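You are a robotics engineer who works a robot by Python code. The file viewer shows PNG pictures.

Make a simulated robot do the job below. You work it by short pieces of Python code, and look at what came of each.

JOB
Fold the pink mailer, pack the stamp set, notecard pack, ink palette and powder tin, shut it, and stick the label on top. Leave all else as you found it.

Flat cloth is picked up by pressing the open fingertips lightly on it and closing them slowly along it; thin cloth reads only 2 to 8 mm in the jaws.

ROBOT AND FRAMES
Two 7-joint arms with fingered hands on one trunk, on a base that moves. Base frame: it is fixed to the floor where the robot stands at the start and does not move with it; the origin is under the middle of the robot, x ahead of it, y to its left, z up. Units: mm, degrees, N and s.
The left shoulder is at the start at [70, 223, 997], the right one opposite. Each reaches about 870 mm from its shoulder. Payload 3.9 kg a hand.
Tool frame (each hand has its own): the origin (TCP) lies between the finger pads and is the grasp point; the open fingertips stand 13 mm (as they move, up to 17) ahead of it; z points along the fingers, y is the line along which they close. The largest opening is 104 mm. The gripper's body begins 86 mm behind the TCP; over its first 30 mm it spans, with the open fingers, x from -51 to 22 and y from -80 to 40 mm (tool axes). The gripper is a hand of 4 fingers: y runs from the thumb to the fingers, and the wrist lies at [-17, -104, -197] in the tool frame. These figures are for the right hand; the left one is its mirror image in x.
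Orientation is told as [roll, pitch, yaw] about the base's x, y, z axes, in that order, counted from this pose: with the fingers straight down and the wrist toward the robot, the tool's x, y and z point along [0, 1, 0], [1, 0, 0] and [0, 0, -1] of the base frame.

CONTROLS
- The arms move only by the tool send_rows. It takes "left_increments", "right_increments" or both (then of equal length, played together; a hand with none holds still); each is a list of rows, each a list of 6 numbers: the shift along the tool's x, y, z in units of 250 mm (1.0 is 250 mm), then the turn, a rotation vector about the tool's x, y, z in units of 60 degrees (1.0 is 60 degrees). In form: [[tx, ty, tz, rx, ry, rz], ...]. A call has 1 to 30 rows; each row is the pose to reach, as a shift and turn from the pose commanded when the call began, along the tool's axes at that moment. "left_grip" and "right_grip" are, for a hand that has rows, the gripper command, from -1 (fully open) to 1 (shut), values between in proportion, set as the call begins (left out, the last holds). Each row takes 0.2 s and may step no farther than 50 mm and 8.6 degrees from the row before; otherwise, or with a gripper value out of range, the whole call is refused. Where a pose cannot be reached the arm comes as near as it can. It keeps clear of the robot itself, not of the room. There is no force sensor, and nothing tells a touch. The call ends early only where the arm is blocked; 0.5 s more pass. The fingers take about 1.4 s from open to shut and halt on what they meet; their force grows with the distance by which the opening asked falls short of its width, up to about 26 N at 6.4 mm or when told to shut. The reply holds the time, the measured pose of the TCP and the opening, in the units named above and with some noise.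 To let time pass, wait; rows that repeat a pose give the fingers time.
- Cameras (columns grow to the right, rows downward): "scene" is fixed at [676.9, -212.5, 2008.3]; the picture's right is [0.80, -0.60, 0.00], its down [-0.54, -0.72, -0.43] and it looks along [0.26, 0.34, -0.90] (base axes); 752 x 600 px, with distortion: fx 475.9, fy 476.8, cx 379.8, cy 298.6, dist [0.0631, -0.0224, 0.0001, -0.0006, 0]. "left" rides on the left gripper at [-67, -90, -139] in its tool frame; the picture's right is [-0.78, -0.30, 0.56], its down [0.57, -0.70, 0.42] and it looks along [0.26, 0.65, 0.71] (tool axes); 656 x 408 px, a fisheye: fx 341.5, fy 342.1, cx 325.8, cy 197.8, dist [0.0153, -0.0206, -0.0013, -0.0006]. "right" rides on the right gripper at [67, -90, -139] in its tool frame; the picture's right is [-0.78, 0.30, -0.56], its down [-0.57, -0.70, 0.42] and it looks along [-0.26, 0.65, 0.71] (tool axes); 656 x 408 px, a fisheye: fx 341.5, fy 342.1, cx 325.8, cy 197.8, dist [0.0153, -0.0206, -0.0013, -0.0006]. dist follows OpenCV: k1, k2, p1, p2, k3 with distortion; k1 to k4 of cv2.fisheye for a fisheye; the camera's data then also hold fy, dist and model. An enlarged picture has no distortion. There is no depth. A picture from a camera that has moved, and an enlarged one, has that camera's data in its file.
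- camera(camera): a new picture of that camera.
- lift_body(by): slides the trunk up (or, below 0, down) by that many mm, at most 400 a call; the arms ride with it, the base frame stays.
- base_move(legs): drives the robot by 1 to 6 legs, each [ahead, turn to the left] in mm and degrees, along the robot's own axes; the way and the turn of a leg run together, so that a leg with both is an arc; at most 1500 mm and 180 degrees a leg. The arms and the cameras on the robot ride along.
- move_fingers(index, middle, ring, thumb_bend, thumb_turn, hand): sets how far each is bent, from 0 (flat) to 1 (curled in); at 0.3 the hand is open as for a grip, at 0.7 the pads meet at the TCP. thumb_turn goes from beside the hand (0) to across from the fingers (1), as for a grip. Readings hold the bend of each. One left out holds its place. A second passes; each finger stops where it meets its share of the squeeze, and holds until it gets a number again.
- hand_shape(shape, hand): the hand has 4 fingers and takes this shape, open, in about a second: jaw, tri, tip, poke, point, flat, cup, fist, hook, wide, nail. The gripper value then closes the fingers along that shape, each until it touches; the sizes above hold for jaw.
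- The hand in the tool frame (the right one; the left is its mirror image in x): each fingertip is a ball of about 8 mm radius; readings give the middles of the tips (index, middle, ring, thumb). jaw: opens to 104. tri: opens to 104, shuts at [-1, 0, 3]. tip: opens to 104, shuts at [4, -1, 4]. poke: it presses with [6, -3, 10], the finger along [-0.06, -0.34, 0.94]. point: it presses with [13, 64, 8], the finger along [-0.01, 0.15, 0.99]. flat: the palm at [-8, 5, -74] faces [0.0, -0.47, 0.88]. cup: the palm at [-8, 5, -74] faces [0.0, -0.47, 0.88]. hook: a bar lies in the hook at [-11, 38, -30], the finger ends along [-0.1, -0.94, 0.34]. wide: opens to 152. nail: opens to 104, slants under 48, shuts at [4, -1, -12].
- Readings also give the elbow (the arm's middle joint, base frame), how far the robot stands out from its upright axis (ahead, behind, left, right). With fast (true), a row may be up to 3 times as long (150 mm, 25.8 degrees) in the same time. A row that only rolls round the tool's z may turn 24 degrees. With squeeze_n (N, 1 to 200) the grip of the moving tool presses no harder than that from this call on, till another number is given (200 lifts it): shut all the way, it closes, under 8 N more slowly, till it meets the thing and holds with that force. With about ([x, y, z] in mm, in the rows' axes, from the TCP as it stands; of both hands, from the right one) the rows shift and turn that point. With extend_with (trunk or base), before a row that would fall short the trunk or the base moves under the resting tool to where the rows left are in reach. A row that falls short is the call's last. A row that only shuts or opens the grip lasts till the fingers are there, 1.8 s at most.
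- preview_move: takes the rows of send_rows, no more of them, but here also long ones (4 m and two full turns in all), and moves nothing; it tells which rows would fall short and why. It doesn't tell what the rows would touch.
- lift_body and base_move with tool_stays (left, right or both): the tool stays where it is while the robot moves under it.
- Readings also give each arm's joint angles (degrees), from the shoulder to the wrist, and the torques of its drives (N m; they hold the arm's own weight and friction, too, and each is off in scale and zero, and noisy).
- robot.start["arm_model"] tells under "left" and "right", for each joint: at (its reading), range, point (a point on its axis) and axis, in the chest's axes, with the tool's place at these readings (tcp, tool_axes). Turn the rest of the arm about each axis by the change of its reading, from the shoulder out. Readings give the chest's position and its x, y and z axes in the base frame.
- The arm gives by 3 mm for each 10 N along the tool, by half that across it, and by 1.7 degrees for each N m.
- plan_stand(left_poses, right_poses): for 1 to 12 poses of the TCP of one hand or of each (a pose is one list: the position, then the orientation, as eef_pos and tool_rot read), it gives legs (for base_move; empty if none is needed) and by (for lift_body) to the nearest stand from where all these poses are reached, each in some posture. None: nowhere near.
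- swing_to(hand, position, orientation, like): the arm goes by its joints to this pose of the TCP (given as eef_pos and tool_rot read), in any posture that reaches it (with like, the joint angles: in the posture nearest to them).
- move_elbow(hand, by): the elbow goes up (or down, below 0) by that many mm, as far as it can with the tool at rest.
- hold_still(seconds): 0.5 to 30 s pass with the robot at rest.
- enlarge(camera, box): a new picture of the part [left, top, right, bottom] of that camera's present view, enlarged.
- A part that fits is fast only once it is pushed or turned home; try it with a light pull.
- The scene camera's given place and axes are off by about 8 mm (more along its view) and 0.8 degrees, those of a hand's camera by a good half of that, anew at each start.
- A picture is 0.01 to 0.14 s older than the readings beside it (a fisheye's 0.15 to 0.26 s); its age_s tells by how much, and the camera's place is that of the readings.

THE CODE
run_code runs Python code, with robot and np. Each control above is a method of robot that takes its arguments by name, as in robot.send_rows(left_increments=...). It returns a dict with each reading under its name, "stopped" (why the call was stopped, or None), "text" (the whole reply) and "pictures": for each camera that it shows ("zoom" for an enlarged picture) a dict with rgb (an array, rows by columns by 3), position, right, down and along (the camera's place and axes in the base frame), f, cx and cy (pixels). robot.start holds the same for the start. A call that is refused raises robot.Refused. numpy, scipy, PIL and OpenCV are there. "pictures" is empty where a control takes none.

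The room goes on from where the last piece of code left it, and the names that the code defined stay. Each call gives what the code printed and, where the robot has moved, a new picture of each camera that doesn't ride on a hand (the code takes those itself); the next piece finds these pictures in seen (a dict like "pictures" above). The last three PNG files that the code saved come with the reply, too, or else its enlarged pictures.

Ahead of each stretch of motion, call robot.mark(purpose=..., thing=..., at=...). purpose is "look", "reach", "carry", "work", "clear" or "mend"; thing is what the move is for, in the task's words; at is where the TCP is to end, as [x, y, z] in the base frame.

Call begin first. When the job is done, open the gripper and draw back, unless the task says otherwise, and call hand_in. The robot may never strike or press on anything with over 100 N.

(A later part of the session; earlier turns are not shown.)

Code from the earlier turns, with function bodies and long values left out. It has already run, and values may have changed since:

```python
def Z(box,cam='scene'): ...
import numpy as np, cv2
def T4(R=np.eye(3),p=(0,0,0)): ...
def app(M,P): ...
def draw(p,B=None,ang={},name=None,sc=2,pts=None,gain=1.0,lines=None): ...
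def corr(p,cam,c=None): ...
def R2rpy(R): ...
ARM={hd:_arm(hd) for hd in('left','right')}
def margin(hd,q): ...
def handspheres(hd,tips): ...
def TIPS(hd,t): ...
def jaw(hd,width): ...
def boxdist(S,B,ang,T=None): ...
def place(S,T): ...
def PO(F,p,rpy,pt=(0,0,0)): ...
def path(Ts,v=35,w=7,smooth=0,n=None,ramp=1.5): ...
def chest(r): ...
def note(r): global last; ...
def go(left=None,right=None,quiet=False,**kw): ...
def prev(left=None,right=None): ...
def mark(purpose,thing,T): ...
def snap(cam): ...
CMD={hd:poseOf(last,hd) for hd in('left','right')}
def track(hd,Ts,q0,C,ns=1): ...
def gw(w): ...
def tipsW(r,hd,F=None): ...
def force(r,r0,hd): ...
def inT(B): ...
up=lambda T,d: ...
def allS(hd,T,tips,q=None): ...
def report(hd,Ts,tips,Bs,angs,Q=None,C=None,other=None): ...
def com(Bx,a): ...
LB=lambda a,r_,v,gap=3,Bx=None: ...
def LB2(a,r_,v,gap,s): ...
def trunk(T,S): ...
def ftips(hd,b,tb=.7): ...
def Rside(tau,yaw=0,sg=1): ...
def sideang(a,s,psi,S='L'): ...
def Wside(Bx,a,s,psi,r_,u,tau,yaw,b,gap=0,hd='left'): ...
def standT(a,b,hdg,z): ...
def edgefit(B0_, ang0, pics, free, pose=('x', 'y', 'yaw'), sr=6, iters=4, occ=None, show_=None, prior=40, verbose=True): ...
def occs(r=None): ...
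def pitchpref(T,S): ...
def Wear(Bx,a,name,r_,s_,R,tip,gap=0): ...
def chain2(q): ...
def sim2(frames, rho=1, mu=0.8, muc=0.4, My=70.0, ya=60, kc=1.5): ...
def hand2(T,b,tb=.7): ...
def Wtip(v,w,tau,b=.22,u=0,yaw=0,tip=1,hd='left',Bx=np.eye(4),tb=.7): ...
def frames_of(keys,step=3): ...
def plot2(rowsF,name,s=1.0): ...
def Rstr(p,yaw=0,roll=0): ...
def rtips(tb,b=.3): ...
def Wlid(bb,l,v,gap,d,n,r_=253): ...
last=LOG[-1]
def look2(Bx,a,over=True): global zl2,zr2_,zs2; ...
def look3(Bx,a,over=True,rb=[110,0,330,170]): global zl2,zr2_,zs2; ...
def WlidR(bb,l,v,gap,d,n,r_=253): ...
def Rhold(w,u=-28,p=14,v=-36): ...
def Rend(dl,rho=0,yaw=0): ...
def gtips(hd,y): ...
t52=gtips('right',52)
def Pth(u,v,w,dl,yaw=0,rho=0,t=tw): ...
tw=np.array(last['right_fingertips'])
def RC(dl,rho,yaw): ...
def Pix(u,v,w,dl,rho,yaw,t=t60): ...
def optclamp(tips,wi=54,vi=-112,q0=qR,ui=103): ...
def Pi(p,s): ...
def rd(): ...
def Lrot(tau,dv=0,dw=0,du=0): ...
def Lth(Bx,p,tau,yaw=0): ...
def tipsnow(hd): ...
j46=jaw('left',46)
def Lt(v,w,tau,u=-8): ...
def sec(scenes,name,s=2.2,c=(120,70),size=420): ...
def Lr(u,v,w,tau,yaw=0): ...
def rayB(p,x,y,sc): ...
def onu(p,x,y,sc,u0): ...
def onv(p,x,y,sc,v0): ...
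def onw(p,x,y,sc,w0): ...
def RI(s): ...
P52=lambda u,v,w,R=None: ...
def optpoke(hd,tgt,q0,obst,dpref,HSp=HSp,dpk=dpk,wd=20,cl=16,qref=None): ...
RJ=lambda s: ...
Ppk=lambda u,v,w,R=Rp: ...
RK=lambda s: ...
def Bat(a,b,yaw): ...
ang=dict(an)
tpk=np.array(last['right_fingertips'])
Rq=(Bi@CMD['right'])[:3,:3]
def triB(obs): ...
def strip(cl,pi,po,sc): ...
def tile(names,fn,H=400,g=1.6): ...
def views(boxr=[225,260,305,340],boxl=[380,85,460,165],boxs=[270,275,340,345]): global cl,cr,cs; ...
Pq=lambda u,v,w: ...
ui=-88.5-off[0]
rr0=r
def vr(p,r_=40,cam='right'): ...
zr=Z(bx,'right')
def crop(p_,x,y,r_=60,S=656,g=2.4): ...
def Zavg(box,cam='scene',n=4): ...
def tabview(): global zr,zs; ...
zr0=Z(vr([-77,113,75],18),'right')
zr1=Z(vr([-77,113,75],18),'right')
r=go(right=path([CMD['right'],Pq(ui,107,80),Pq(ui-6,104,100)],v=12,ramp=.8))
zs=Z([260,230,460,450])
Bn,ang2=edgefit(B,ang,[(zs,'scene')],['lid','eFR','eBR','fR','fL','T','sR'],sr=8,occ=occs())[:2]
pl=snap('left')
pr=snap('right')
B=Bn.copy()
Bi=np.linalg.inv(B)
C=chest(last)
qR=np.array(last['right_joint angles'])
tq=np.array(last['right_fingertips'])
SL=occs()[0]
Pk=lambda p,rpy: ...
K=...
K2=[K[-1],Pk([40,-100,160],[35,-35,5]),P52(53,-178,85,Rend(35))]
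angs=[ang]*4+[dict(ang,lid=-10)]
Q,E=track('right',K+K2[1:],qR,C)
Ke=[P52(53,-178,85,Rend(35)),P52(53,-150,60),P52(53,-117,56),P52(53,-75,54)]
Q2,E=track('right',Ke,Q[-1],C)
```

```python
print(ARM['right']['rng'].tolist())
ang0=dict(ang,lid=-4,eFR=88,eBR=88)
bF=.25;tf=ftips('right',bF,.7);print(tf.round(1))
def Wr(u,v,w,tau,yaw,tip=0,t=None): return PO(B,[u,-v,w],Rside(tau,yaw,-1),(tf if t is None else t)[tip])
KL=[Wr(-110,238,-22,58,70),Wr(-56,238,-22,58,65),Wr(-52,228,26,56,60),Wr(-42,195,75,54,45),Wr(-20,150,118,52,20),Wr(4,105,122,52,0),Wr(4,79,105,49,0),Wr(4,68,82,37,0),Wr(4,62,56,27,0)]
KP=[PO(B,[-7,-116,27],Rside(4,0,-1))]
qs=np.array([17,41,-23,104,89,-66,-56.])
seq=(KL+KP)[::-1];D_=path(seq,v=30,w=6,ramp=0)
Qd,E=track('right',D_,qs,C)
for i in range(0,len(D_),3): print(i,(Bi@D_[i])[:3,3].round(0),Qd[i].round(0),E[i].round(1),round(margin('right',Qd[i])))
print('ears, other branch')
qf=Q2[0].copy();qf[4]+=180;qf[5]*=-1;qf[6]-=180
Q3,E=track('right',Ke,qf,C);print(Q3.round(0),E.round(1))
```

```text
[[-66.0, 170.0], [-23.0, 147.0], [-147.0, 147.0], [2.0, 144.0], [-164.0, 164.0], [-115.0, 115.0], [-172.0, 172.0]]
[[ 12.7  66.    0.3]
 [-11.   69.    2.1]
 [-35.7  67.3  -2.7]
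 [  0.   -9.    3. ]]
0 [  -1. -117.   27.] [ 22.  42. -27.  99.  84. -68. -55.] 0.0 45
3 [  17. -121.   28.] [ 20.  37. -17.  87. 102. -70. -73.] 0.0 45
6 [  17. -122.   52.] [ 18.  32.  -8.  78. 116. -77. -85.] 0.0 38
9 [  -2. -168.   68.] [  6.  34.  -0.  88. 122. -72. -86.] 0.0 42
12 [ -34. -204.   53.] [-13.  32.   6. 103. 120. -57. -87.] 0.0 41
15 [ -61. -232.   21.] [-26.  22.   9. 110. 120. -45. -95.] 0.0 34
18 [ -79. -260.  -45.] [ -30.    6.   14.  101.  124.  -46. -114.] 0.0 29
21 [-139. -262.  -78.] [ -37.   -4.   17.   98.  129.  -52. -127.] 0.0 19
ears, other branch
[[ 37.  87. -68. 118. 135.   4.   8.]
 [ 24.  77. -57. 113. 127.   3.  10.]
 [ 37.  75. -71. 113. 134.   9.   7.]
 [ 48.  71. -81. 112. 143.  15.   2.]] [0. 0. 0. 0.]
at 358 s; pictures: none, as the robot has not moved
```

```python
def chk(hd,Ks,q0,step=3,v=30,w=6):
    D_=path(Ks,v=v,w=w,ramp=0);Qd,E=track(hd,D_,q0,C)
    for i in list(range(0,len(D_),step))+[len(D_)-1]: print('  ',i,(Bi@D_[i])[:3,3].round(0),Qd[i].round(0),E[i].round(1),round(margin(hd,Qd[i])))
    return Qd[-1]
K=[CMD['right'],Pk([-72,60,135],[12,-40,-12]),Pk([10,-35,172],[12,-52,-10]),Pk([96,-60,178],[12,-52,-10])]
for dl,yaw in ((65,0),(85,0)):
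    print(dl)
    Ke=[P52(53,-180,90,Rend(dl)),P52(53,-165,52,Rend(dl)),P52(53,-75,46,Rend(dl))]
    q=chk('right',K+[Pk([30,-130,160],[15,-25,-5])]+Ke,qR,4)
    report('right',Ke,t52,B,[dict(ang,lid=0),dict(ang,lid=0),dict(ang,lid=0,eFR=160,eBR=160)],None,C,SL)
    q=chk('right',[Ke[-1],Ke[1],Wr(-40,250,110,30,70),Wr(-120,250,50,50,70)]+KL+KP,q,4)
```

```text
65
   0 [-68.  74. 122.] [  43.   18.  -86.  103.  -31. -105.  109.] 0.0 10
   4 [ -9. -14. 166.] [ 44.  39. -85. 114. -38. -95. 111.] 0.0 20
   8 [ 93. -64. 183.] [ 48.  49. -81. 106. -35. -80. 117.] 0.0 35
   12 [  51. -122.  166.] [ 44.  69. -75. 125. -14. -66. 115.] 0.0 19
   16 [  14. -173.  114.] [ 40.  85. -74. 128.   7. -40. 113.] 0.0 16
   20 [   1. -147.   49.] [ 40.  76. -77. 120.  12. -34. 110.] 0.0 24
   22 [  1. -87.  45.] [ 43.  66. -78. 118.  12. -43. 111.] 0.0 26
0 fR:33#9 eBR:41#0 eFR:48#3 | table 68#2  other 239
1 eBR:23#0 iR:28#2 rR:29#2 | table 30#2  other 222
2 eBR:1#16 eFR:6#3 B:8#16 | table 24#2  other 136
   0 [   1. -117.   47.] [ 41.  71. -78. 119.  12. -39. 111.] 0.0 25
   4 [ -25. -208.   59.] [ 26.  87. -70. 125. -11. -29. 118.] 0.0 19
   8 [ -79. -269.   74.] [  2. 101. -57. 126. -62. -34. 146.] 0.0 18
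   12 [-152. -277.    4.] [ -8.  81. -65. 108. -98. -63. 157.] 0.0 15
   16 [-106. -263.  -78.] [   3.   60.  -71.   77. -109.  -70.  170.] 0.0 2
   20 [ -67. -242.    2.] [  57.   69. -131.   90.  -90.  -80.  172.] 13.2 0
   24 [ -33. -204.   54.] [  82.   63. -147.   87. -100.  -78.  172.] 81.8 0
   28 [  10. -153.   70.] [  88.   48. -147.   70. -108.  -84.  172.] 162.7 0
   32 [  17. -121.   37.] [  96.   43. -147.   76. -110.  -65.  172.] 172.6 0
   36 [  -1. -117.   27.] [ 110.   40. -147.   93. -106.  -37.  172.] 177.9 0
   37 [  -7. -116.   27.] [ 113.   38. -147.   96. -103.  -30.  172.] 169.8 0
85
   0 [-68.  75. 121.] [  43.   18.  -86.  103.  -31. -105.  109.] 0.0 10
   4 [-10. -13. 166.] [ 44.  39. -85. 114. -38. -96. 111.] 0.0 19
   8 [ 91. -64. 183.] [ 48.  49. -81. 106. -35. -80. 117.] 0.0 35
   12 [  52. -121.  167.] [ 44.  69. -75. 125. -14. -66. 115.] 0.0 19
   16 [  14. -172.  117.] [ 47.  80. -76. 130.  15. -57. 101.] 0.0 14
   20 [   1. -146.   53.] [ 49.  69. -80. 123.  21. -61.  97.] 0.0 21
   22 [  1. -87.  49.] [ 52.  58. -81. 119.  22. -67.  99.] 0.0 25
0 fR:29#8 eBR:41#0 eFR:50#3 | table 82#1  other 239
1 eBR:22#9 eFR:29#31 fR:30#7 | table 44#1  other 218
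2 eBR:1#16 eFR:6#30 B:8#16 | table 38#1  other 135
   0 [   1. -116.   51.] [ 50.  64. -81. 121.  21. -64.  98.] 0.0 23
   4 [ -27. -210.   62.] [ 37.  85. -79. 130.  -1. -48. 103.] 0.0 14
   8 [ -87. -279.   77.] [ 15. 104. -73. 127. -67. -39. 149.] 0.0 17
   12 [-154. -275.  -10.] [  4.  79. -80. 103. -96. -71. 158.] 0.0 14
   16 [ -93. -264.  -78.] [  13.   61.  -83.   76. -103.  -74.  170.] 0.0 2
   20 [ -65. -238.    9.] [  61.   69. -135.   90.  -90.  -80.  172.] 18.1 0
   24 [ -30. -201.   57.] [  83.   62. -147.   86. -101.  -78.  172.] 87.7 0
   28 [  13. -151.   70.] [  88.   47. -147.   69. -108.  -85.  172.] 166.4 0
   32 [  17. -121.   36.] [  97.   43. -147.   77. -110.  -64.  172.] 172.9 0
   36 [  -1. -117.   27.] [ 110.   40. -147.   93. -106.  -37.  172.] 177.8 0
   37 [  -7. -116.   27.] [ 113.   38. -147.   96. -103.  -30.  172.] 169.8 0
at 358 s; pictures: none, as the robot has not moved
```

```python
for u in (88,94,100,106):
    S=place(handspheres('right',tq),Pk([u,-55,178],[12,-55,-10]));D=boxdist(S,B,dict(ang,lid=-10));print(u,{n:(D[n].min().round(1),int(D[n].argmin())) for n in('lid','T','fR')})
K=[CMD['right'],Pk([-68,55,135],[12,-42,-12]),Pk([15,-40,174],[12,-55,-10]),Pk([100,-55,178],[12,-55,-10])]
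K2=[K[-1],Pk([25,-105,165],[15,-35,-6]),P52(40,-185,105,Rend(68))]
PA=path(K[:3]+[Pk([40,-45,176],[12,-55,-10])],v=32,smooth=1,ramp=1)[:-1]+path([Pk([40,-45,176],[12,-55,-10]),K[3]],v=16,ramp=.8)+path(K2,v=35,smooth=1,ramp=1)
print(len(PA))
Q,E=track('right',PA,qR,C)
report('right',PA,tq,B,dict(ang,lid=-4),Q,C,SL)
report('right',PA[-1:],jaw('right',104),B,dict(ang,lid=0),Q[-1:],C,SL)
prev(right=PA);
```

```text
88 {'lid': (np.float64(12.6), 0), 'T': (np.float64(21.3), 14), 'fR': (np.float64(30.2), 21)}
94 {'lid': (np.float64(6.8), 0), 'T': (np.float64(15.4), 14), 'fR': (np.float64(24.6), 21)}
100 {'lid': (np.float64(1.0), 0), 'T': (np.float64(9.5), 14), 'fR': (np.float64(19.1), 21)}
106 {'lid': (np.float64(-4.8), 0), 'T': (np.float64(3.6), 14), 'fR': (np.float64(13.8), 21)}
22
0 F:17#3 rL:25#3 iL:25#3 | table 81#3 jm 10 [  43.   15.  -86.  100.  -30. -105.  110.] other 33
1 F:23#3 rL:47#3 iL:47#3 | table 95#3 jm 11 [  43.   21.  -86.  106.  -34. -104.  109.] other 41
2 F:31#3 rL:72#3 iL:72#3 | table 106#3 jm 13 [  43.   27.  -86.  110.  -36. -102.  109.] other 55
3 F:42#3 iL:97#3 rL:97#3 | table 113#3 jm 15 [  44.   33.  -86.  112.  -38. -100.  110.] other 68
4 F:59#31 lid:104#14 T:109#14 | table 121#3 jm 18 [ 45.  38. -86. 113. -39. -97. 111.] other 84
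5 F:75#30 lid:86#0 T:91#14 | table 129#3 jm 21 [ 45.  43. -86. 113. -41. -94. 113.] other 102
6 lid:63#0 T:68#14 fR:79#21 | table 136#3 jm 25 [ 46.  47. -85. 112. -42. -90. 115.] other 120
7 lid:40#0 T:44#14 fR:55#21 | table 138#3 jm 29 [ 47.  48. -84. 110. -40. -86. 117.] other 124
8 lid:26#0 T:30#14 fR:41#21 | table 138#3 jm 30 [ 48.  48. -83. 108. -39. -85. 118.] other 117
9 lid:12#0 T:16#14 fR:27#21 | table 135#61 jm 32 [ 49.  48. -83. 106. -39. -83. 118.] other 110
10 lid:-2#0 T:2#14 fR:14#21 | table 130#61 jm 34 [ 49.  48. -82. 104. -38. -81. 119.] other 105
11 lid:-7#0 T:-7#14 fR:6#21 | table 127#61 jm 36 [ 50.  48. -82. 102. -37. -79. 119.] other 103
12 lid:1#0 T:2#14 fR:10#21 | table 138#3 jm 37 [ 49.  51. -81. 107. -35. -78. 119.] other 119
13 lid:18#14 fR:19#14 T:20#14 | table 137#3 jm 30 [ 47.  57. -80. 114. -31. -76. 118.] other 152
14 fR:34#14 lid:35#14 T:39#14 | table 135#3 jm 23 [ 45.  63. -79. 121. -26. -73. 118.] other 167
15 fR:45#14 lid:50#14 T:58#14 | table 132#3 jm 17 [ 43.  69. -78. 127. -20. -68. 118.] other 179
16 fR:49#14 eFR:61#3 lid:61#14 | table 126#3 jm 15 [ 42.  74. -77. 129. -15. -62. 119.] other 191
17 eFR:50#3 fR:51#14 eBR:69#3 | table 119#3 jm 13 [ 42.  79. -76. 131.  -8. -56. 118.] other 205
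18 eFR:45#3 fR:53#14 eBR:66#0 | table 112#3 jm 12 [ 42.  84. -76. 132.  -2. -49. 117.] other 217
19 eFR:47#3 fR:58#14 eBR:62#0 | table 106#3 jm 12 [ 43.  87. -77. 132.   6. -42. 115.] other 229
20 eFR:55#3 eBR:63#0 fR:68#14 | table 100#3 jm 13 [ 44.  91. -78. 131.  16. -35. 110.] other 241
21 eFR:56#0 eBR:65#0 fR:74#14 | table 98#3 jm 13 [ 46.  92. -80. 131.  21. -32. 106.] other 248
0 fR:39#0 eBR:51#0 eFR:67#3 | table 85#2 jm 13 [ 46.  92. -80. 131.  21. -32. 106.] other 244
every row is in reach
at 358 s; pictures: scene
```

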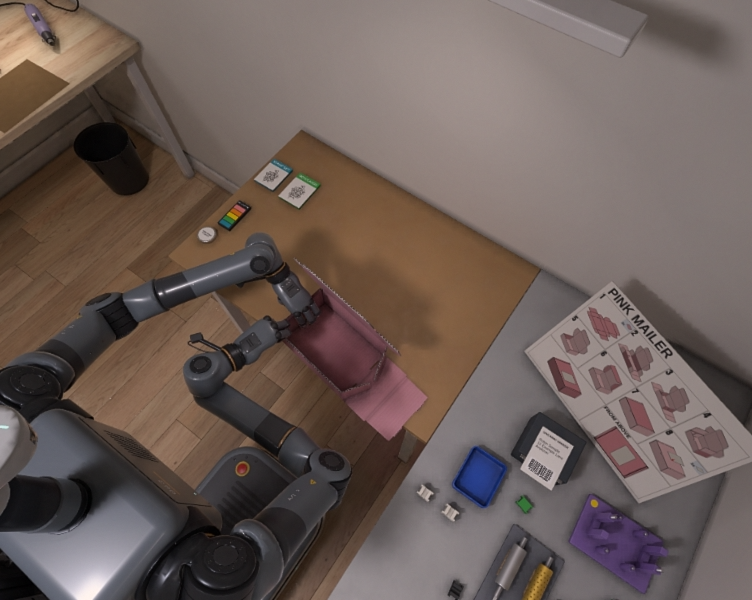

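```python
mark('work','pink mailer: lid back, out of the right wall\'s way',K[3])
r=go(left=[CMD['left']],right=PA[:12],left_grip=1,squeeze_n=200)
mark('reach','pink mailer: right ears',PA[-1])
r=go(right=PA[12:])
r=note(robot.hand_shape(shape='jaw',hand='right'))
zs=Z([260,230,460,450])
Bn,ang2=edgefit(B,dict(ang,lid=-5),[(zs,'scene')],['lid','T'],sr=12,iters=5,occ=occs())[:2]
print(inT(Bn))
draw(corr(zs,'scene'),Bn,ang2,name='a.png',sc=1.4,gain=1.3)
pl=snap('left');pr=snap('right')
draw(corr(pl,'left'),Bn,ang2,name='b.png',sc=1.6,gain=1.3);draw(corr(pr,'right'),Bn,ang2,name='c.png',sc=1.6,gain=1.3)
```

```text
t 361.2 stopped None chest [304.4, 46.2, 1207.2]
left table [70.  68.8 25.8] [ -0.1  -4.5 -99. ] err(table) [ 3.5  0.6 -3.4] rot [-0.5 -0.1 -0. ] w 4.7
   q [36.5, 35.1, -34.3, 84.6, 86.4, -78.7, -65.9] tau [14.59, 4.8, 6.73, 5.67, -0.1, -0.1, -0.05] 
   tips [[-8.0, 11.8, 3.8], [10.8, 9.8, 2.7], [30.6, 7.4, 0.6], [-0.9, -9.8, 2.1]] [0.67, 0.69, 0.7, 0.69, 1.0]
right table [ 156.6 -124.2  185.8] [ 12.4 -54.4 -17.9] err(table) [-1.4 -1.4  0.3] rot [0.5 0.  0.4] w 21.2
   q [51.5, 48.5, -83.9, 102.9, -35.9, -80.2, 120.8] tau [17.61, 6.66, 12.27, 2.03, -0.8, -0.36, 0.06] 
   tips [[5.4, -8.4, -1.7], [-11.2, -3.8, -46.2], [-30.3, -6.2, -54.0], [-0.4, -45.0, 2.2]] [0.74, 0.93, 0.95, 0.47, 0.99]
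t 363.6 stopped None chest [304.8, 46.3, 1207.6]
right table [  24.3 -242.   107.1] [22.5  0.2 -7.4] err(table) [-0.4 -0.1  0.9] rot [0.2 0.5 0.1] w 21.9
   q [48.0, 92.3, -82.1, 130.6, 21.1, -31.4, 107.1] tau [12.93, 10.06, 10.58, 1.29, -0.7, 0.01, -0.06] 
   tips [[6.0, -9.0, 0.1], [-11.2, -3.8, -46.2], [-30.3, -6.2, -54.0], [-0.4, -45.0, 2.2]] [0.74, 0.93, 0.95, 0.47, 0.99]
[153] med 0.54 {'x': (10.5, 0.5), 'y': (1.4, 0.8), 'yaw': (5.9, 0.2), 'lid': (13.9, 0.5), 'T': (3.3, 1.5)}
(array([ 72.5, -48. ,   1.7]), array([ 0. ,  0. , -1.4]))
at 368 s; pictures: scene, a.png, b.png, c.png
```

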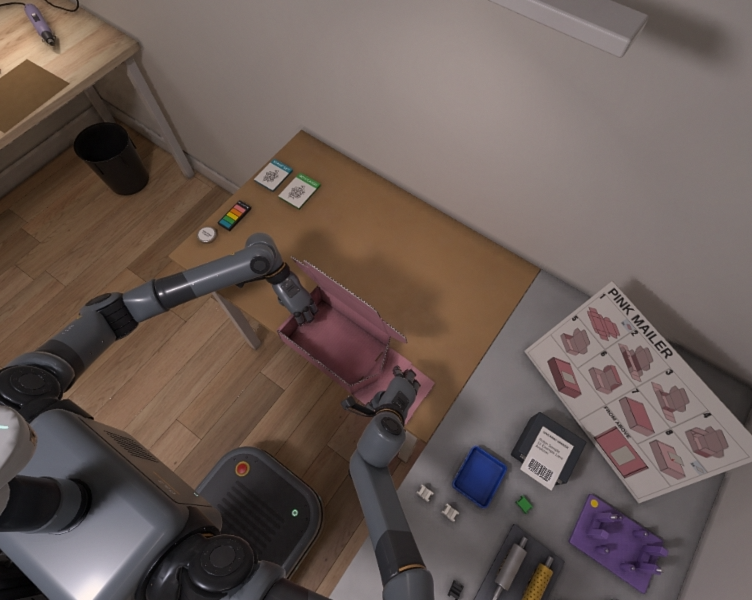

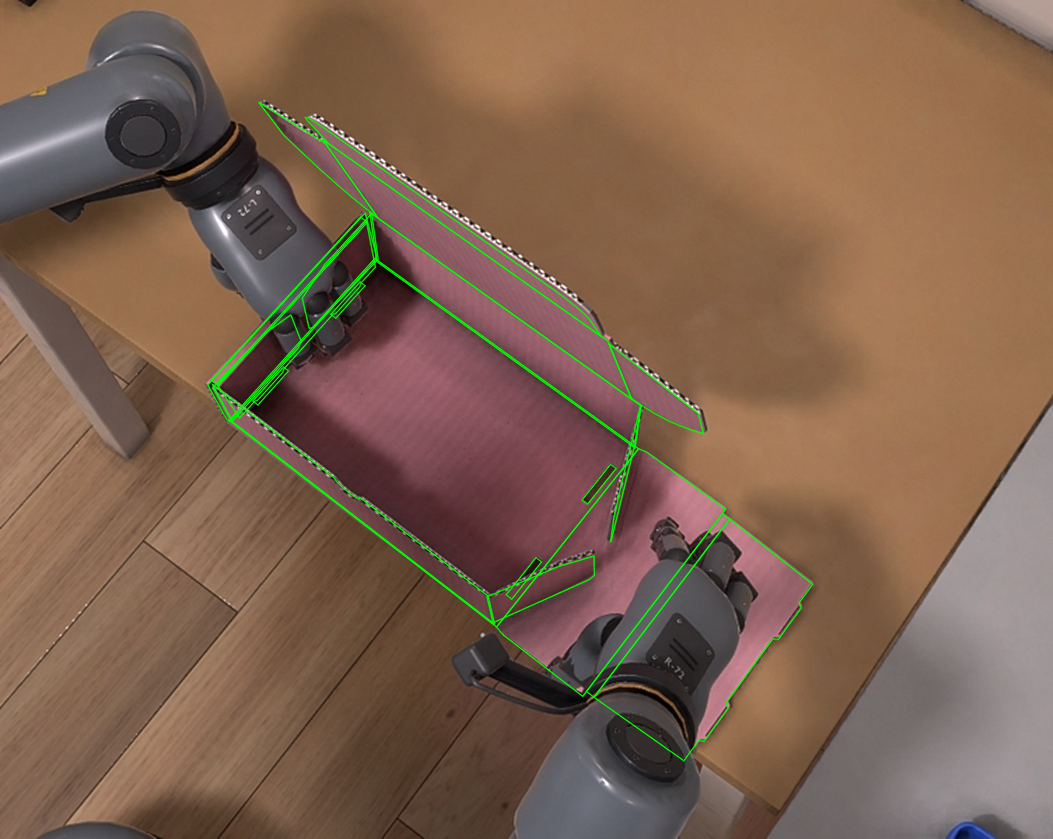

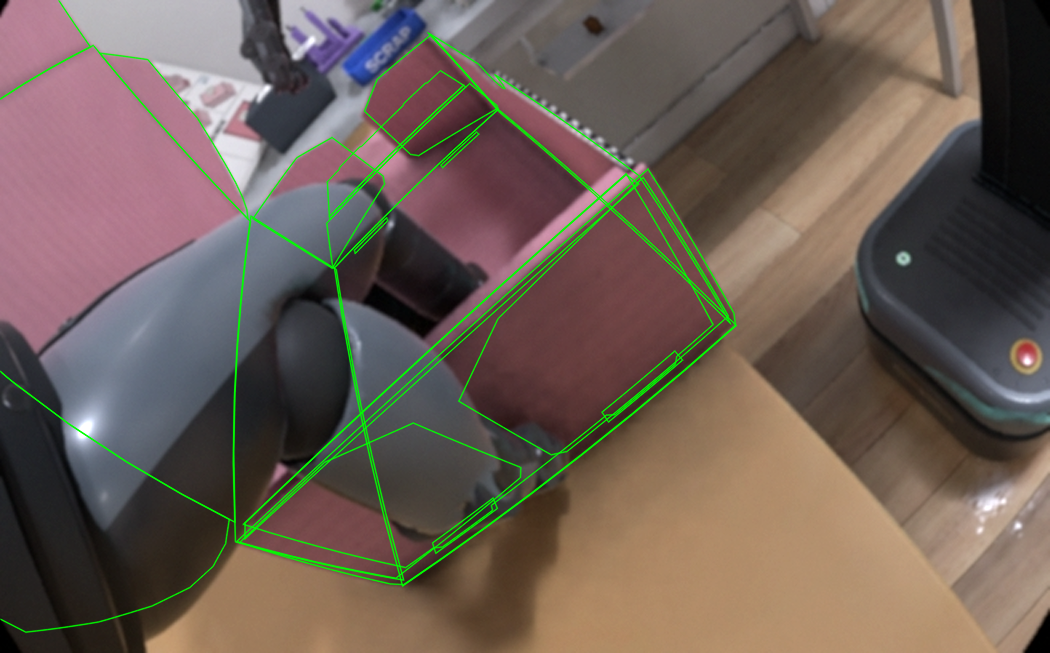

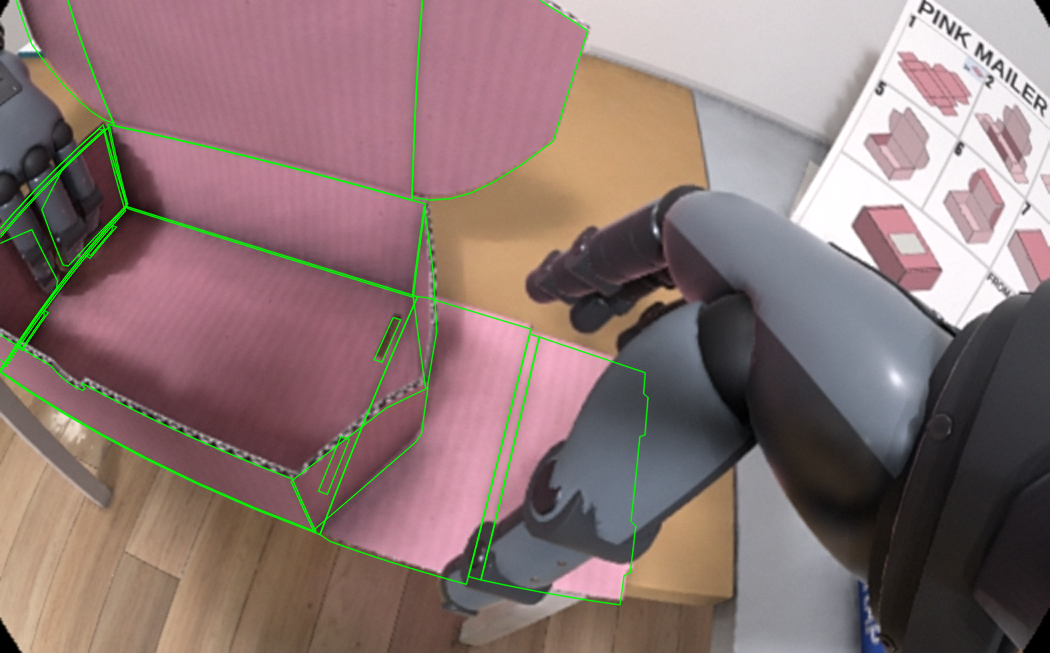

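```python
B1=Bn.copy();ang.update(lid=13.9,T=3)
B=Bat(50,-48,-8);Bi=np.linalg.inv(B);C=chest(last)
qR=np.array(last['right_joint angles']);qL=np.array(last['left_joint angles'])
M=B@np.linalg.inv(B1);TL1=M@CMD['left']
tpl=TIPS('left',np.array([[7.5,0,3.2],[-11.2,-3.8,-46.2],[-30.3,-6.2,-54.0],[7.2,-3.9,-39.9]]))
Ppin=lambda u,v,w,rpy=(-8,-18,-40):PO(B,[u,v,w],list(rpy),tpl[0])
TL2=up(TL1,72)
KLf=[TL1,TL2,Ppin(12,50,95),Ppin(12,40,7)]
Q,E=track('left',KLf,qL,C);print(E.round(1))
j30=jaw('left',30)
report('left',[TL1,up(TL1,30),TL2],j30,B,ang)
report('left',KLf[1:],tpl,B,ang,Q[1:],C)
SL=allS('left',KLf[-1],tpl,Q[-1])
Pj=lambda p,rpy:PO(B,p,rpy,t52[0])
Ke=[CMD['right'],P52(53,-168,56,Rend(65)),P52(53,-75,46,Rend(65)),P52(50,-80,100,Rend(65)),Pj([45,-75,160],[25,-35,0]),Pj([70,-75,172],[25,-42,0]),Pj([130,-75,166],[25,-42,0]),Pj([40,-130,170],[25,-35,0])]
Q2,E=track('right',Ke,qR,C);print(E.round(1))
a1=dict(ang,eFR=160,eBR=160);a2=dict(ang,eFR=90,eBR=90)
report('right',Ke,t52,B,[ang,ang,a1,a2,a2,dict(a2,lid=10),dict(a2,lid=-26),dict(a2,lid=-2)],Q2,C,SL)
```

```text
[0. 0. 0. 0.]
0 fL:9#49 sL:10#3 iL:11#0 | table 17#3  
1 fL:7#48 sL:10#3 iL:11#0 | table 47#3  
2 fL:12#42 sL:21#3 rL:21#3 | table 89#3  
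0 fL:12#42 rL:15#0 sL:15#0 | table 90#0 jm 28 [ 40.  39. -31.  92.  92. -87. -63.] 
1 lid:4#18 fL:14#46 T:37#46 | table 89#0 jm 32 [ 20.  35. -31. 112.  53. -51.  -4.] 
2 base:-1#0 sL:2#47 rL:2#47 | table 1#0 jm 42 [ 17.  31. -36. 102.  52. -42. -11.] 
[0. 0. 0. 0. 0. 0. 0. 0.]
0 fR:18#9 eBR:51#0 eFR:59#3 | table 85#2 jm 13 [ 48.  92. -82. 131.  21. -32. 107.] other 208
1 eBR:25#0 fR:31#7 iR:32#2 | table 34#2 jm 21 [ 41.  84. -81. 123.   8. -29. 116.] other 188
2 eBR:1#16 fR:6#14 eFR:6#3 | table 24#2 jm 24 [ 45.  68. -83. 120.   9. -43. 116.] other 97
3 fR:0#14 lid:3#15 eBR:7#2 | table 78#2 jm 16 [ 50.  74. -81. 128.  17. -46. 114.] other 107
4 lid:5#16 fR:7#16 T:27#14 | table 92#3 jm 20 [ 33.  69. -77. 124. -40. -55. 131.] other 120
5 fR:-10#23 lid:-8#16 T:14#14 | table 94#3 jm 27 [ 34.  67. -76. 117. -48. -54. 135.] other 111
6 fR:-9#24 lid:-7#1 T:27#16 | table 88#3 jm 34 [ 38.  63. -75. 106. -47. -46. 138.] other 113
7 fR:35#2 eFR:38#3 F:47#3 | table 103#3 jm 17 [ 29.  82. -75. 127. -45. -49. 140.] other 172
at 368 s; pictures: none, as the robot has not moved
```

```python
Ppin=lambda u,v,w,rpy=(-6,-18,-30):PO(B,[u,v,w],list(rpy),tpl[0])
TL2=B@T4(np.eye(3),[-8,0,72])@Bi@TL1
KLf=[TL2,Ppin(-8,60,104),Ppin(8,25,60),Ppin(10,22,7)]
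PL=path(KLf,v=30,smooth=.7)
Q,E=track('left',PL,qL,C);print(E.max())
report('left',[TL2],j30,B,ang)
report('left',PL,tpl,B,ang,Q,C)
SL=allS('left',KLf[-1],tpl,Q[-1])
Ke=[CMD['right'],P52(53,-168,56,Rend(65)),P52(53,-75,46,Rend(65)),P52(48,-112,75,Rend(65)),Pj([35,-90,135],[18,-20,0]),Pj([45,-55,172],[8,-48,0]),Pj([128,-55,168],[8,-48,0]),Pj([40,-110,170],[8,-42,0])]
Q2,E=track('right',Ke,qR,C);print(E.round(1))
report('right',Ke,t52,B,[ang,ang,a1,dict(a2,eFR=110,eBR=110),a2,a2,dict(a2,lid=-26),dict(a2,lid=-2)],Q2,C,SL)
```

```text
2.1112506996300974e-05
0 fL:20#42 sL:21#3 rL:21#3 | table 89#3  
0 rL:15#0 iL:15#0 sL:16#0 | table 90#0 jm 29 [ 38.  40. -31.  95.  91. -86. -60.] 
1 rL:17#0 iL:17#0 sL:18#0 | table 91#0 jm 34 [ 35.  40. -29.  98.  89. -81. -55.] 
2 rL:19#0 iL:19#0 sL:21#0 | table 92#0 jm 38 [ 32.  41. -28. 102.  87. -77. -49.] 
3 rL:22#0 iL:22#0 sL:25#0 | table 92#0 jm 39 [ 29.  41. -28. 105.  83. -72. -43.] 
4 lid:25#18 rL:26#0 iL:26#0 | table 93#0 jm 36 [ 27.  41. -27. 108.  79. -68. -36.] 
5 lid:25#18 fL:27#18 rL:30#0 | table 94#0 jm 33 [ 24.  41. -27. 111.  74. -64. -29.] 
6 lid:25#18 fL:26#18 rL:35#0 | table 95#0 jm 30 [ 21.  41. -28. 114.  68. -60. -22.] 
7 lid:25#18 fL:26#18 T:39#46 | table 95#0 jm 28 [ 19.  39. -28. 116.  60. -57. -14.] 
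8 lid:27#18 fL:28#18 T:40#18 | table 96#0 jm 26 [ 16.  38. -29. 118.  51. -56.  -5.] 
9 lid:29#18 fL:29#18 T:42#18 | table 97#0 jm 24 [ 13.  35. -29. 120.  42. -55.   3.] 
10 lid:29#18 fL:32#18 rL:48#23 | table 87#0 jm 25 [ 12.  30. -31. 119.  32. -53.   9.] 
11 lid:25#18 F:33#28 fL:38#18 | table 65#0 jm 30 [ 12.  27. -34. 114.  29. -51.   9.] 
12 F:22#28 lid:25#18 B:31#21 | table 39#0 jm 34 [ 12.  25. -36. 110.  27. -48.   8.] 
13 base:9#0 rL:14#47 iL:14#47 | table 10#0 jm 38 [ 11.  24. -37. 106.  27. -44.   7.] 
14 base:-1#0 rL:5#47 iL:5#47 | table 1#0 jm 40 [ 11.  24. -37. 104.  26. -42.   6.] 
[0. 0. 0. 0. 0. 0. 0. 0.]
0 fR:18#9 eBR:51#0 eFR:59#3 | table 85#2 jm 13 [ 48.  92. -82. 131.  21. -32. 107.] other 190
1 eBR:25#0 fR:31#7 iR:32#2 | table 34#2 jm 21 [ 41.  84. -81. 123.   8. -29. 116.] other 171
2 eBR:1#16 fR:6#14 eFR:6#3 | table 24#2 jm 24 [ 45.  68. -83. 120.   9. -43. 116.] other 81
3 eBR:-0#0 eFR:5#3 fR:6#14 | table 53#2 jm 18 [ 45.  78. -82. 126.  12. -40. 115.] other 117
4 fR:17#16 lid:18#16 F:23#3 | table 96#3 jm 12 [ 41.  73. -81. 132. -14. -60. 119.] other 104
5 lid:10#1 fR:12#2 T:24#15 | table 89#3 jm 26 [ 41.  54. -87. 118. -43. -82. 117.] other 42
6 lid:-2#1 fR:3#2 B:24#3 | table 85#3 jm 39 [ 46.  52. -84. 105. -38. -71. 121.] other 44
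7 eFR:25#3 F:41#31 fR:43#1 | table 95#3 jm 17 [ 38.  67. -85. 127. -38. -76. 119.] other 99
at 368 s; pictures: none, as the robot has not moved
```

```python
mark('carry','pink mailer: right flap over the table edge',TL1)
r=go(left=path([CMD['left'],TL1],v=8,w=2.5,ramp=1),quiet=True)
mark('clear','pink mailer: left wall',TL2)
r=go(left=[TL1]+path([TL1,up(TL1,25),TL2],v=25,smooth=.5,ramp=1),left_grip=gw(30))
r=note(robot.hand_shape(shape='poke',hand='left'));print(r['left_fingertips'])
zs=Z([260,230,460,450])
Bn,ang2=edgefit(B,ang,[(zs,'scene')],['lid','T'],sr=12,iters=5,occ=occs())[:2]
print(inT(Bn))
draw(corr(zs,'scene'),Bn,ang2,name='a.png',sc=1.4,gain=1.3)
pl=snap('left');pr=snap('right')
draw(corr(pl,'left'),Bn,ang2,name='b.png',sc=1.6,gain=1.3);draw(corr(pr,'right'),Bn,ang2,name='c.png',sc=1.6,gain=1.3)
```

```text
t 373.5 stopped None chest [304.6, 46.3, 1207.6]
left table [ 49.1  69.4 102.7] [   0.1   -4.3 -105.5] err(table) [-0.3  0.2  1.5] rot [-0.3  0.1 -0.1] w 29.1
   q [38.5, 39.4, -30.7, 94.7, 91.5, -87.1, -61.9] tau [15.54, 4.46, 7.41, 5.39, 0.05, 0.35, 0.06] 
   tips [[-9.4, 23.0, 3.8], [11.3, 22.9, 4.2], [31.0, 22.9, 0.0], [0.0, -24.1, 2.9]] [0.58, 0.59, 0.59, 0.59, 1.0]
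[[-6.2, -4.5, 1.5], [10.7, -2.4, -43.5], [30.2, -6.6, -48.1], [-16.2, 1.6, -32.7]]
[160] med 0.47 {'x': (-2.2, 1.5), 'y': (-2.2, 1.0), 'yaw': (-0.6, 0.3), 'lid': (15.2, 0.6), 'T': (3.0, 1.0)}
(array([ 47.5, -49.8,   1.7]), array([ 0. ,  0. , -8.6]))
at 379 s; pictures: scene, a.png, b.png, c.png
```

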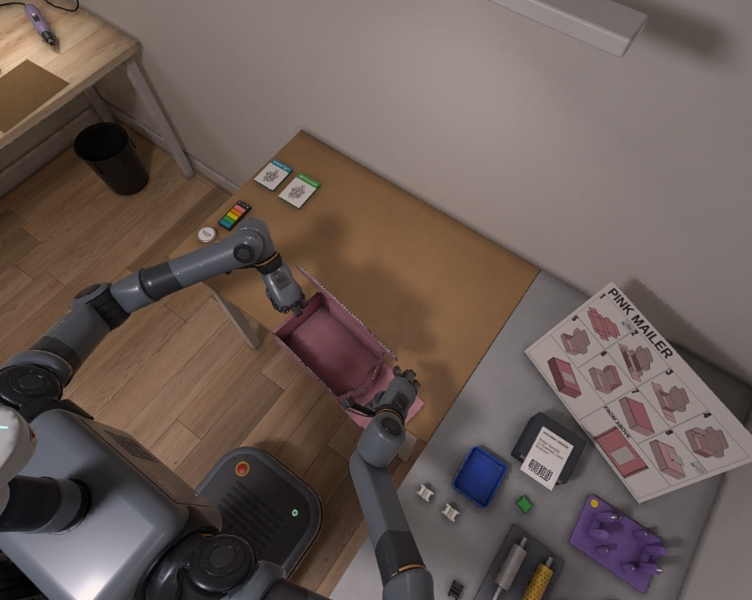

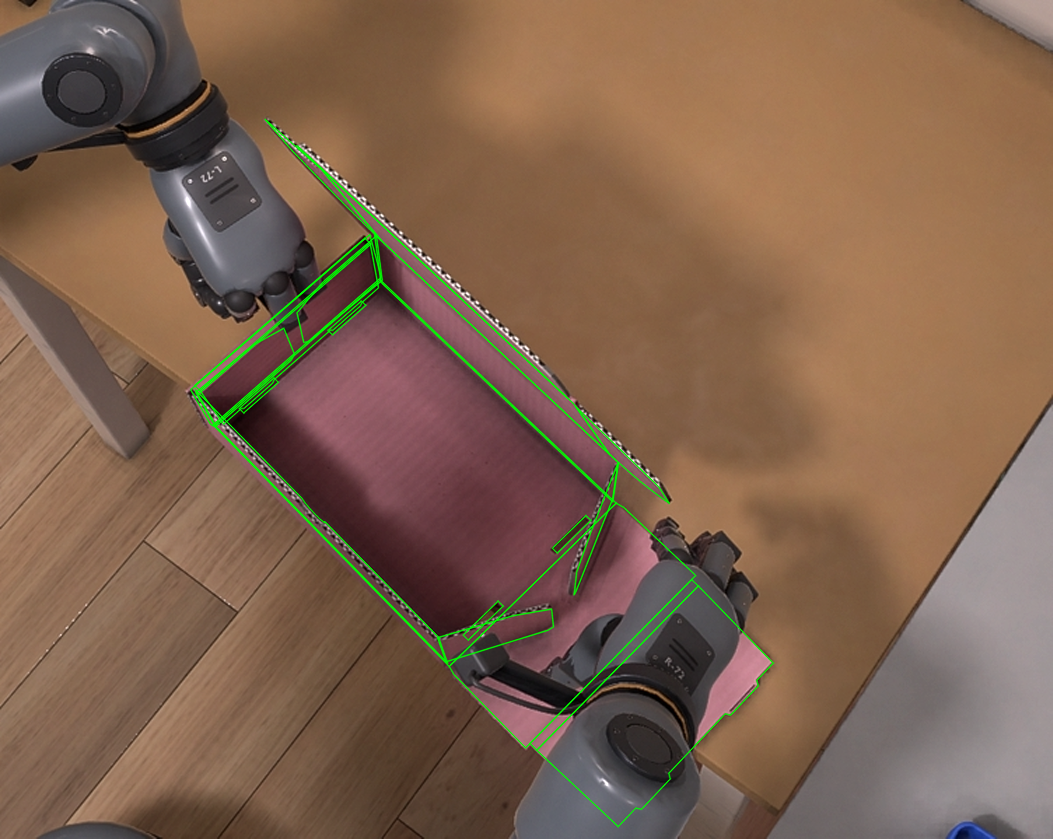

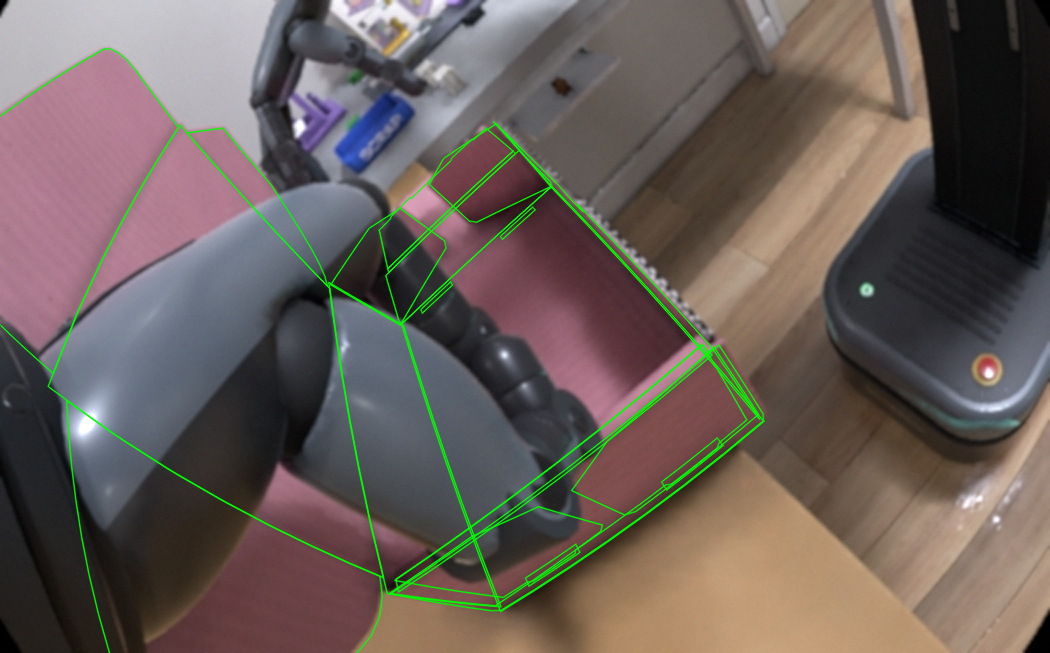

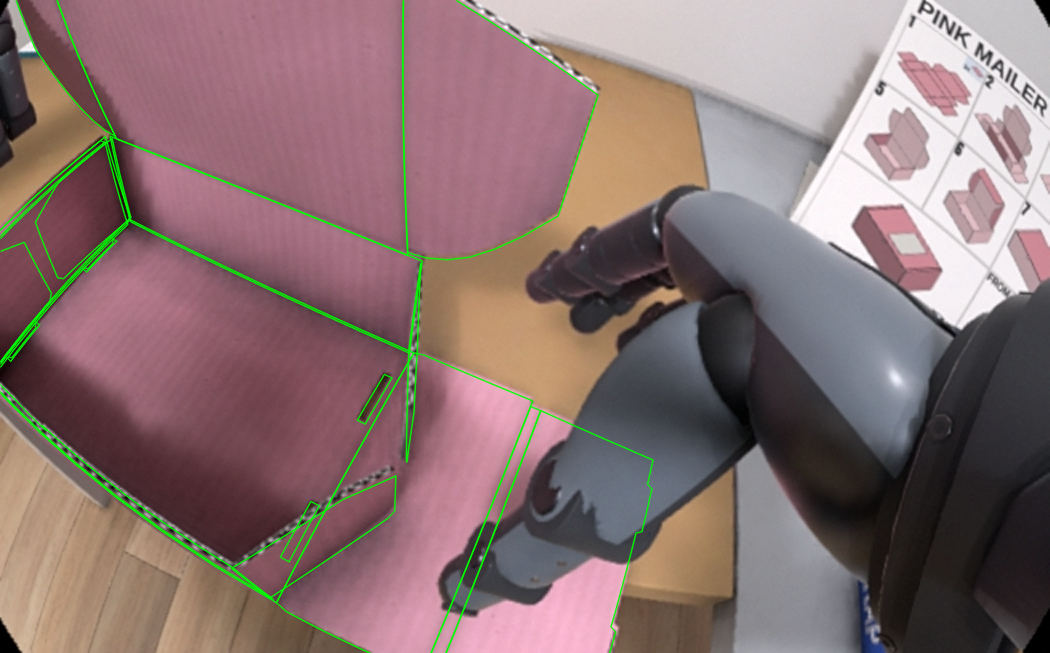

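```python
B=Bn.copy();Bi=np.linalg.inv(B);ang.update(lid=15,F=88)
Ppin=lambda u,v,w,rpy=(-2,-17,-24):PO(B,[u,v,w],list(rpy),tpl[0])
PL=path([CMD['left'],Ppin(-8,55,104),Ppin(8,16,62),Ppin(12,12,14)],v=32,w=7.5,smooth=.7)+path([Ppin(12,12,14),Ppin(12,12,.5)],v=6,ramp=.5)
PR=path([CMD['right'],P52(50,-176,90,Rend(66)),P52(53,-168,56,Rend(65))],smooth=.7,n=len(PL)-2)
qR=np.array(last['right_joint angles']);qL=np.array(last['left_joint angles'])
Q,E=track('left',PL,qL,C);report('left',PL[-6:],tpl,B,ang,Q[-6:],C)
report('right',PR[::3],jaw('right',92),B,ang)
rl0=last
mark('reach','pink mailer: floor and right ears',PR[-1])
r=go(left=PL,right=PR,right_grip=gw(88))
print('pin',tipsW(r,'left',B)[0],force(r,rl0,'left'));print(tipsW(r,'right',B).round(1))
mark('work','pink mailer: right ears in',P52(53,-74,46,Rend(65)))
r=go(right=path([CMD['right'],P52(53,-125,48,Rend(65)),P52(53,-74,46,Rend(65))],v=18,smooth=.7))
print(tipsW(r,'right',B).round(1))
zs=Z([260,230,460,450])
Bn,ang2=edgefit(B,ang,[(zs,'scene')],['lid'],sr=12,iters=5,occ=occs())[:2]
print(inT(Bn))
a1=dict(ang2,eFR=155,eBR=155)
draw(corr(zs,'scene'),Bn,a1,name='a.png',sc=1.4,gain=1.3)
pl=snap('left');pr=snap('right')
draw(corr(pl,'left'),Bn,a1,name='b.png',sc=1.6,gain=1.3);draw(corr(pr,'right'),Bn,a1,name='c.png',sc=1.6,gain=1.3)
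```

```text
0 F:24#28 lid:28#18 B:40#14 | table 47#0 jm 33 [ 11.  21. -39. 111.  11. -52.  18.] 
1 base:16#0 F:20#28 B:30#21 | table 18#0 jm 37 [ 10.  20. -40. 107.   9. -48.  18.] 
2 base:6#0 F:20#47 rL:27#47 | table 8#0 jm 39 [ 10.  19. -40. 105.   9. -46.  18.] 
3 base:1#0 F:16#47 rL:24#47 | table 3#0 jm 40 [ 10.  19. -40. 104.   9. -45.  18.] 
4 base:-3#0 F:12#47 rL:20#47 | table -1#0 jm 40 [ 10.  19. -40. 104.   9. -45.  18.] 
5 base:-8#0 F:8#47 rL:17#47 | table -6#0 jm 41 [  9.  19. -40. 103.   8. -44.  17.] 
0 fR:12#8 eBR:50#0 eFR:55#3 | table 84#2  
1 fR:17#8 eBR:41#0 eFR:48#3 | table 74#2  
2 fR:20#7 eBR:34#0 eFR:42#3 | table 64#2  
3 fR:24#7 eBR:29#0 eFR:38#3 | table 53#2  
4 eBR:27#0 fR:27#7 eFR:35#3 | table 42#2  
5 eBR:26#0 fR:29#7 iR:32#2 | table 34#2  
t 384.7 stopped None chest [303.6, 46.7, 1207.3]
left table [ 63.5 -34.5  12.2] [ -2.3 -17.5 -32.8] err(table) [-1.  -1.6  7.2] rot [-0.5 -0.3  0.1] w 0.0
   q [9.7, 19.2, -40.3, 103.8, 9.0, -44.4, 17.4] tau [7.64, -0.56, 2.54, 6.09, -0.42, 0.43, 0.04] 
   tips [[-6.0, -7.9, 0.0], [11.0, -3.1, -45.3], [30.1, -6.6, -54.1], [-17.8, -1.9, -35.1]] [0.73, 0.93, 0.95, 1.0, 0.86]
right table [  21.  -227.6   56.3] [25.2  0.3 -8.6] err(table) [-0.5  0.3 -0.3] rot [0.3 0.2 0. ] w 89.1
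   q [38.8, 84.6, -79.6, 123.9, 7.8, -30.0, 116.0] tau [12.68, 10.17, 10.91, 2.03, -0.79, 0.09, 0.01] 
   tips [[10.5, 47.5, 5.9], [-10.4, 52.8, 3.4], [-33.5, 52.2, -0.5], [0.1, -52.4, 3.6]] [0.36, 0.36, 0.36, 0.37, 0.98]
pin [ 4.1 15.2  8.4] [ 5.4  3.2 -0.1]
[[  48.  -167.6   53.5]
 [  53.3 -187.6   46.8]
 [  52.7 -210.1   40.5]
 [ -51.9 -178.2   51.7]]
t 386.8 stopped None chest [304.9, 47.2, 1204.8]
right table [  37.  -135.5   47.9] [25.2  0.3 -8.6] err(table) [ 1.4 -0.6  1.3] rot [0.3 0.2 0. ] w 86.5
   q [44.4, 68.4, -81.7, 121.3, 9.6, -43.9, 115.8] tau [14.41, 7.37, 11.08, 2.13, -1.14, 0.12, 0.04] 
   tips [[12.6, 52.8, 4.0], [-10.4, 52.8, 3.4], [-33.5, 52.2, -0.5], [1.3, -51.5, 3.0]] [0.36, 0.36, 0.36, 0.37, 0.98]
[[  55.3  -73.1   47.7]
 [  55.3  -94.2   38.4]
 [  54.7 -116.8   32.1]
 [ -49.   -84.    44.3]]
[133] med 0.43 {'x': (-3.1, 1.5), 'y': (2.2, 0.7), 'yaw': (-0.5, 0.3), 'lid': (15.0, 0.5)}
(array([ 44.7, -47.2,   1.7]), array([ 0. ,  0. , -9.2]))
at 387 s; pictures: scene, a.png, b.png, c.png
```

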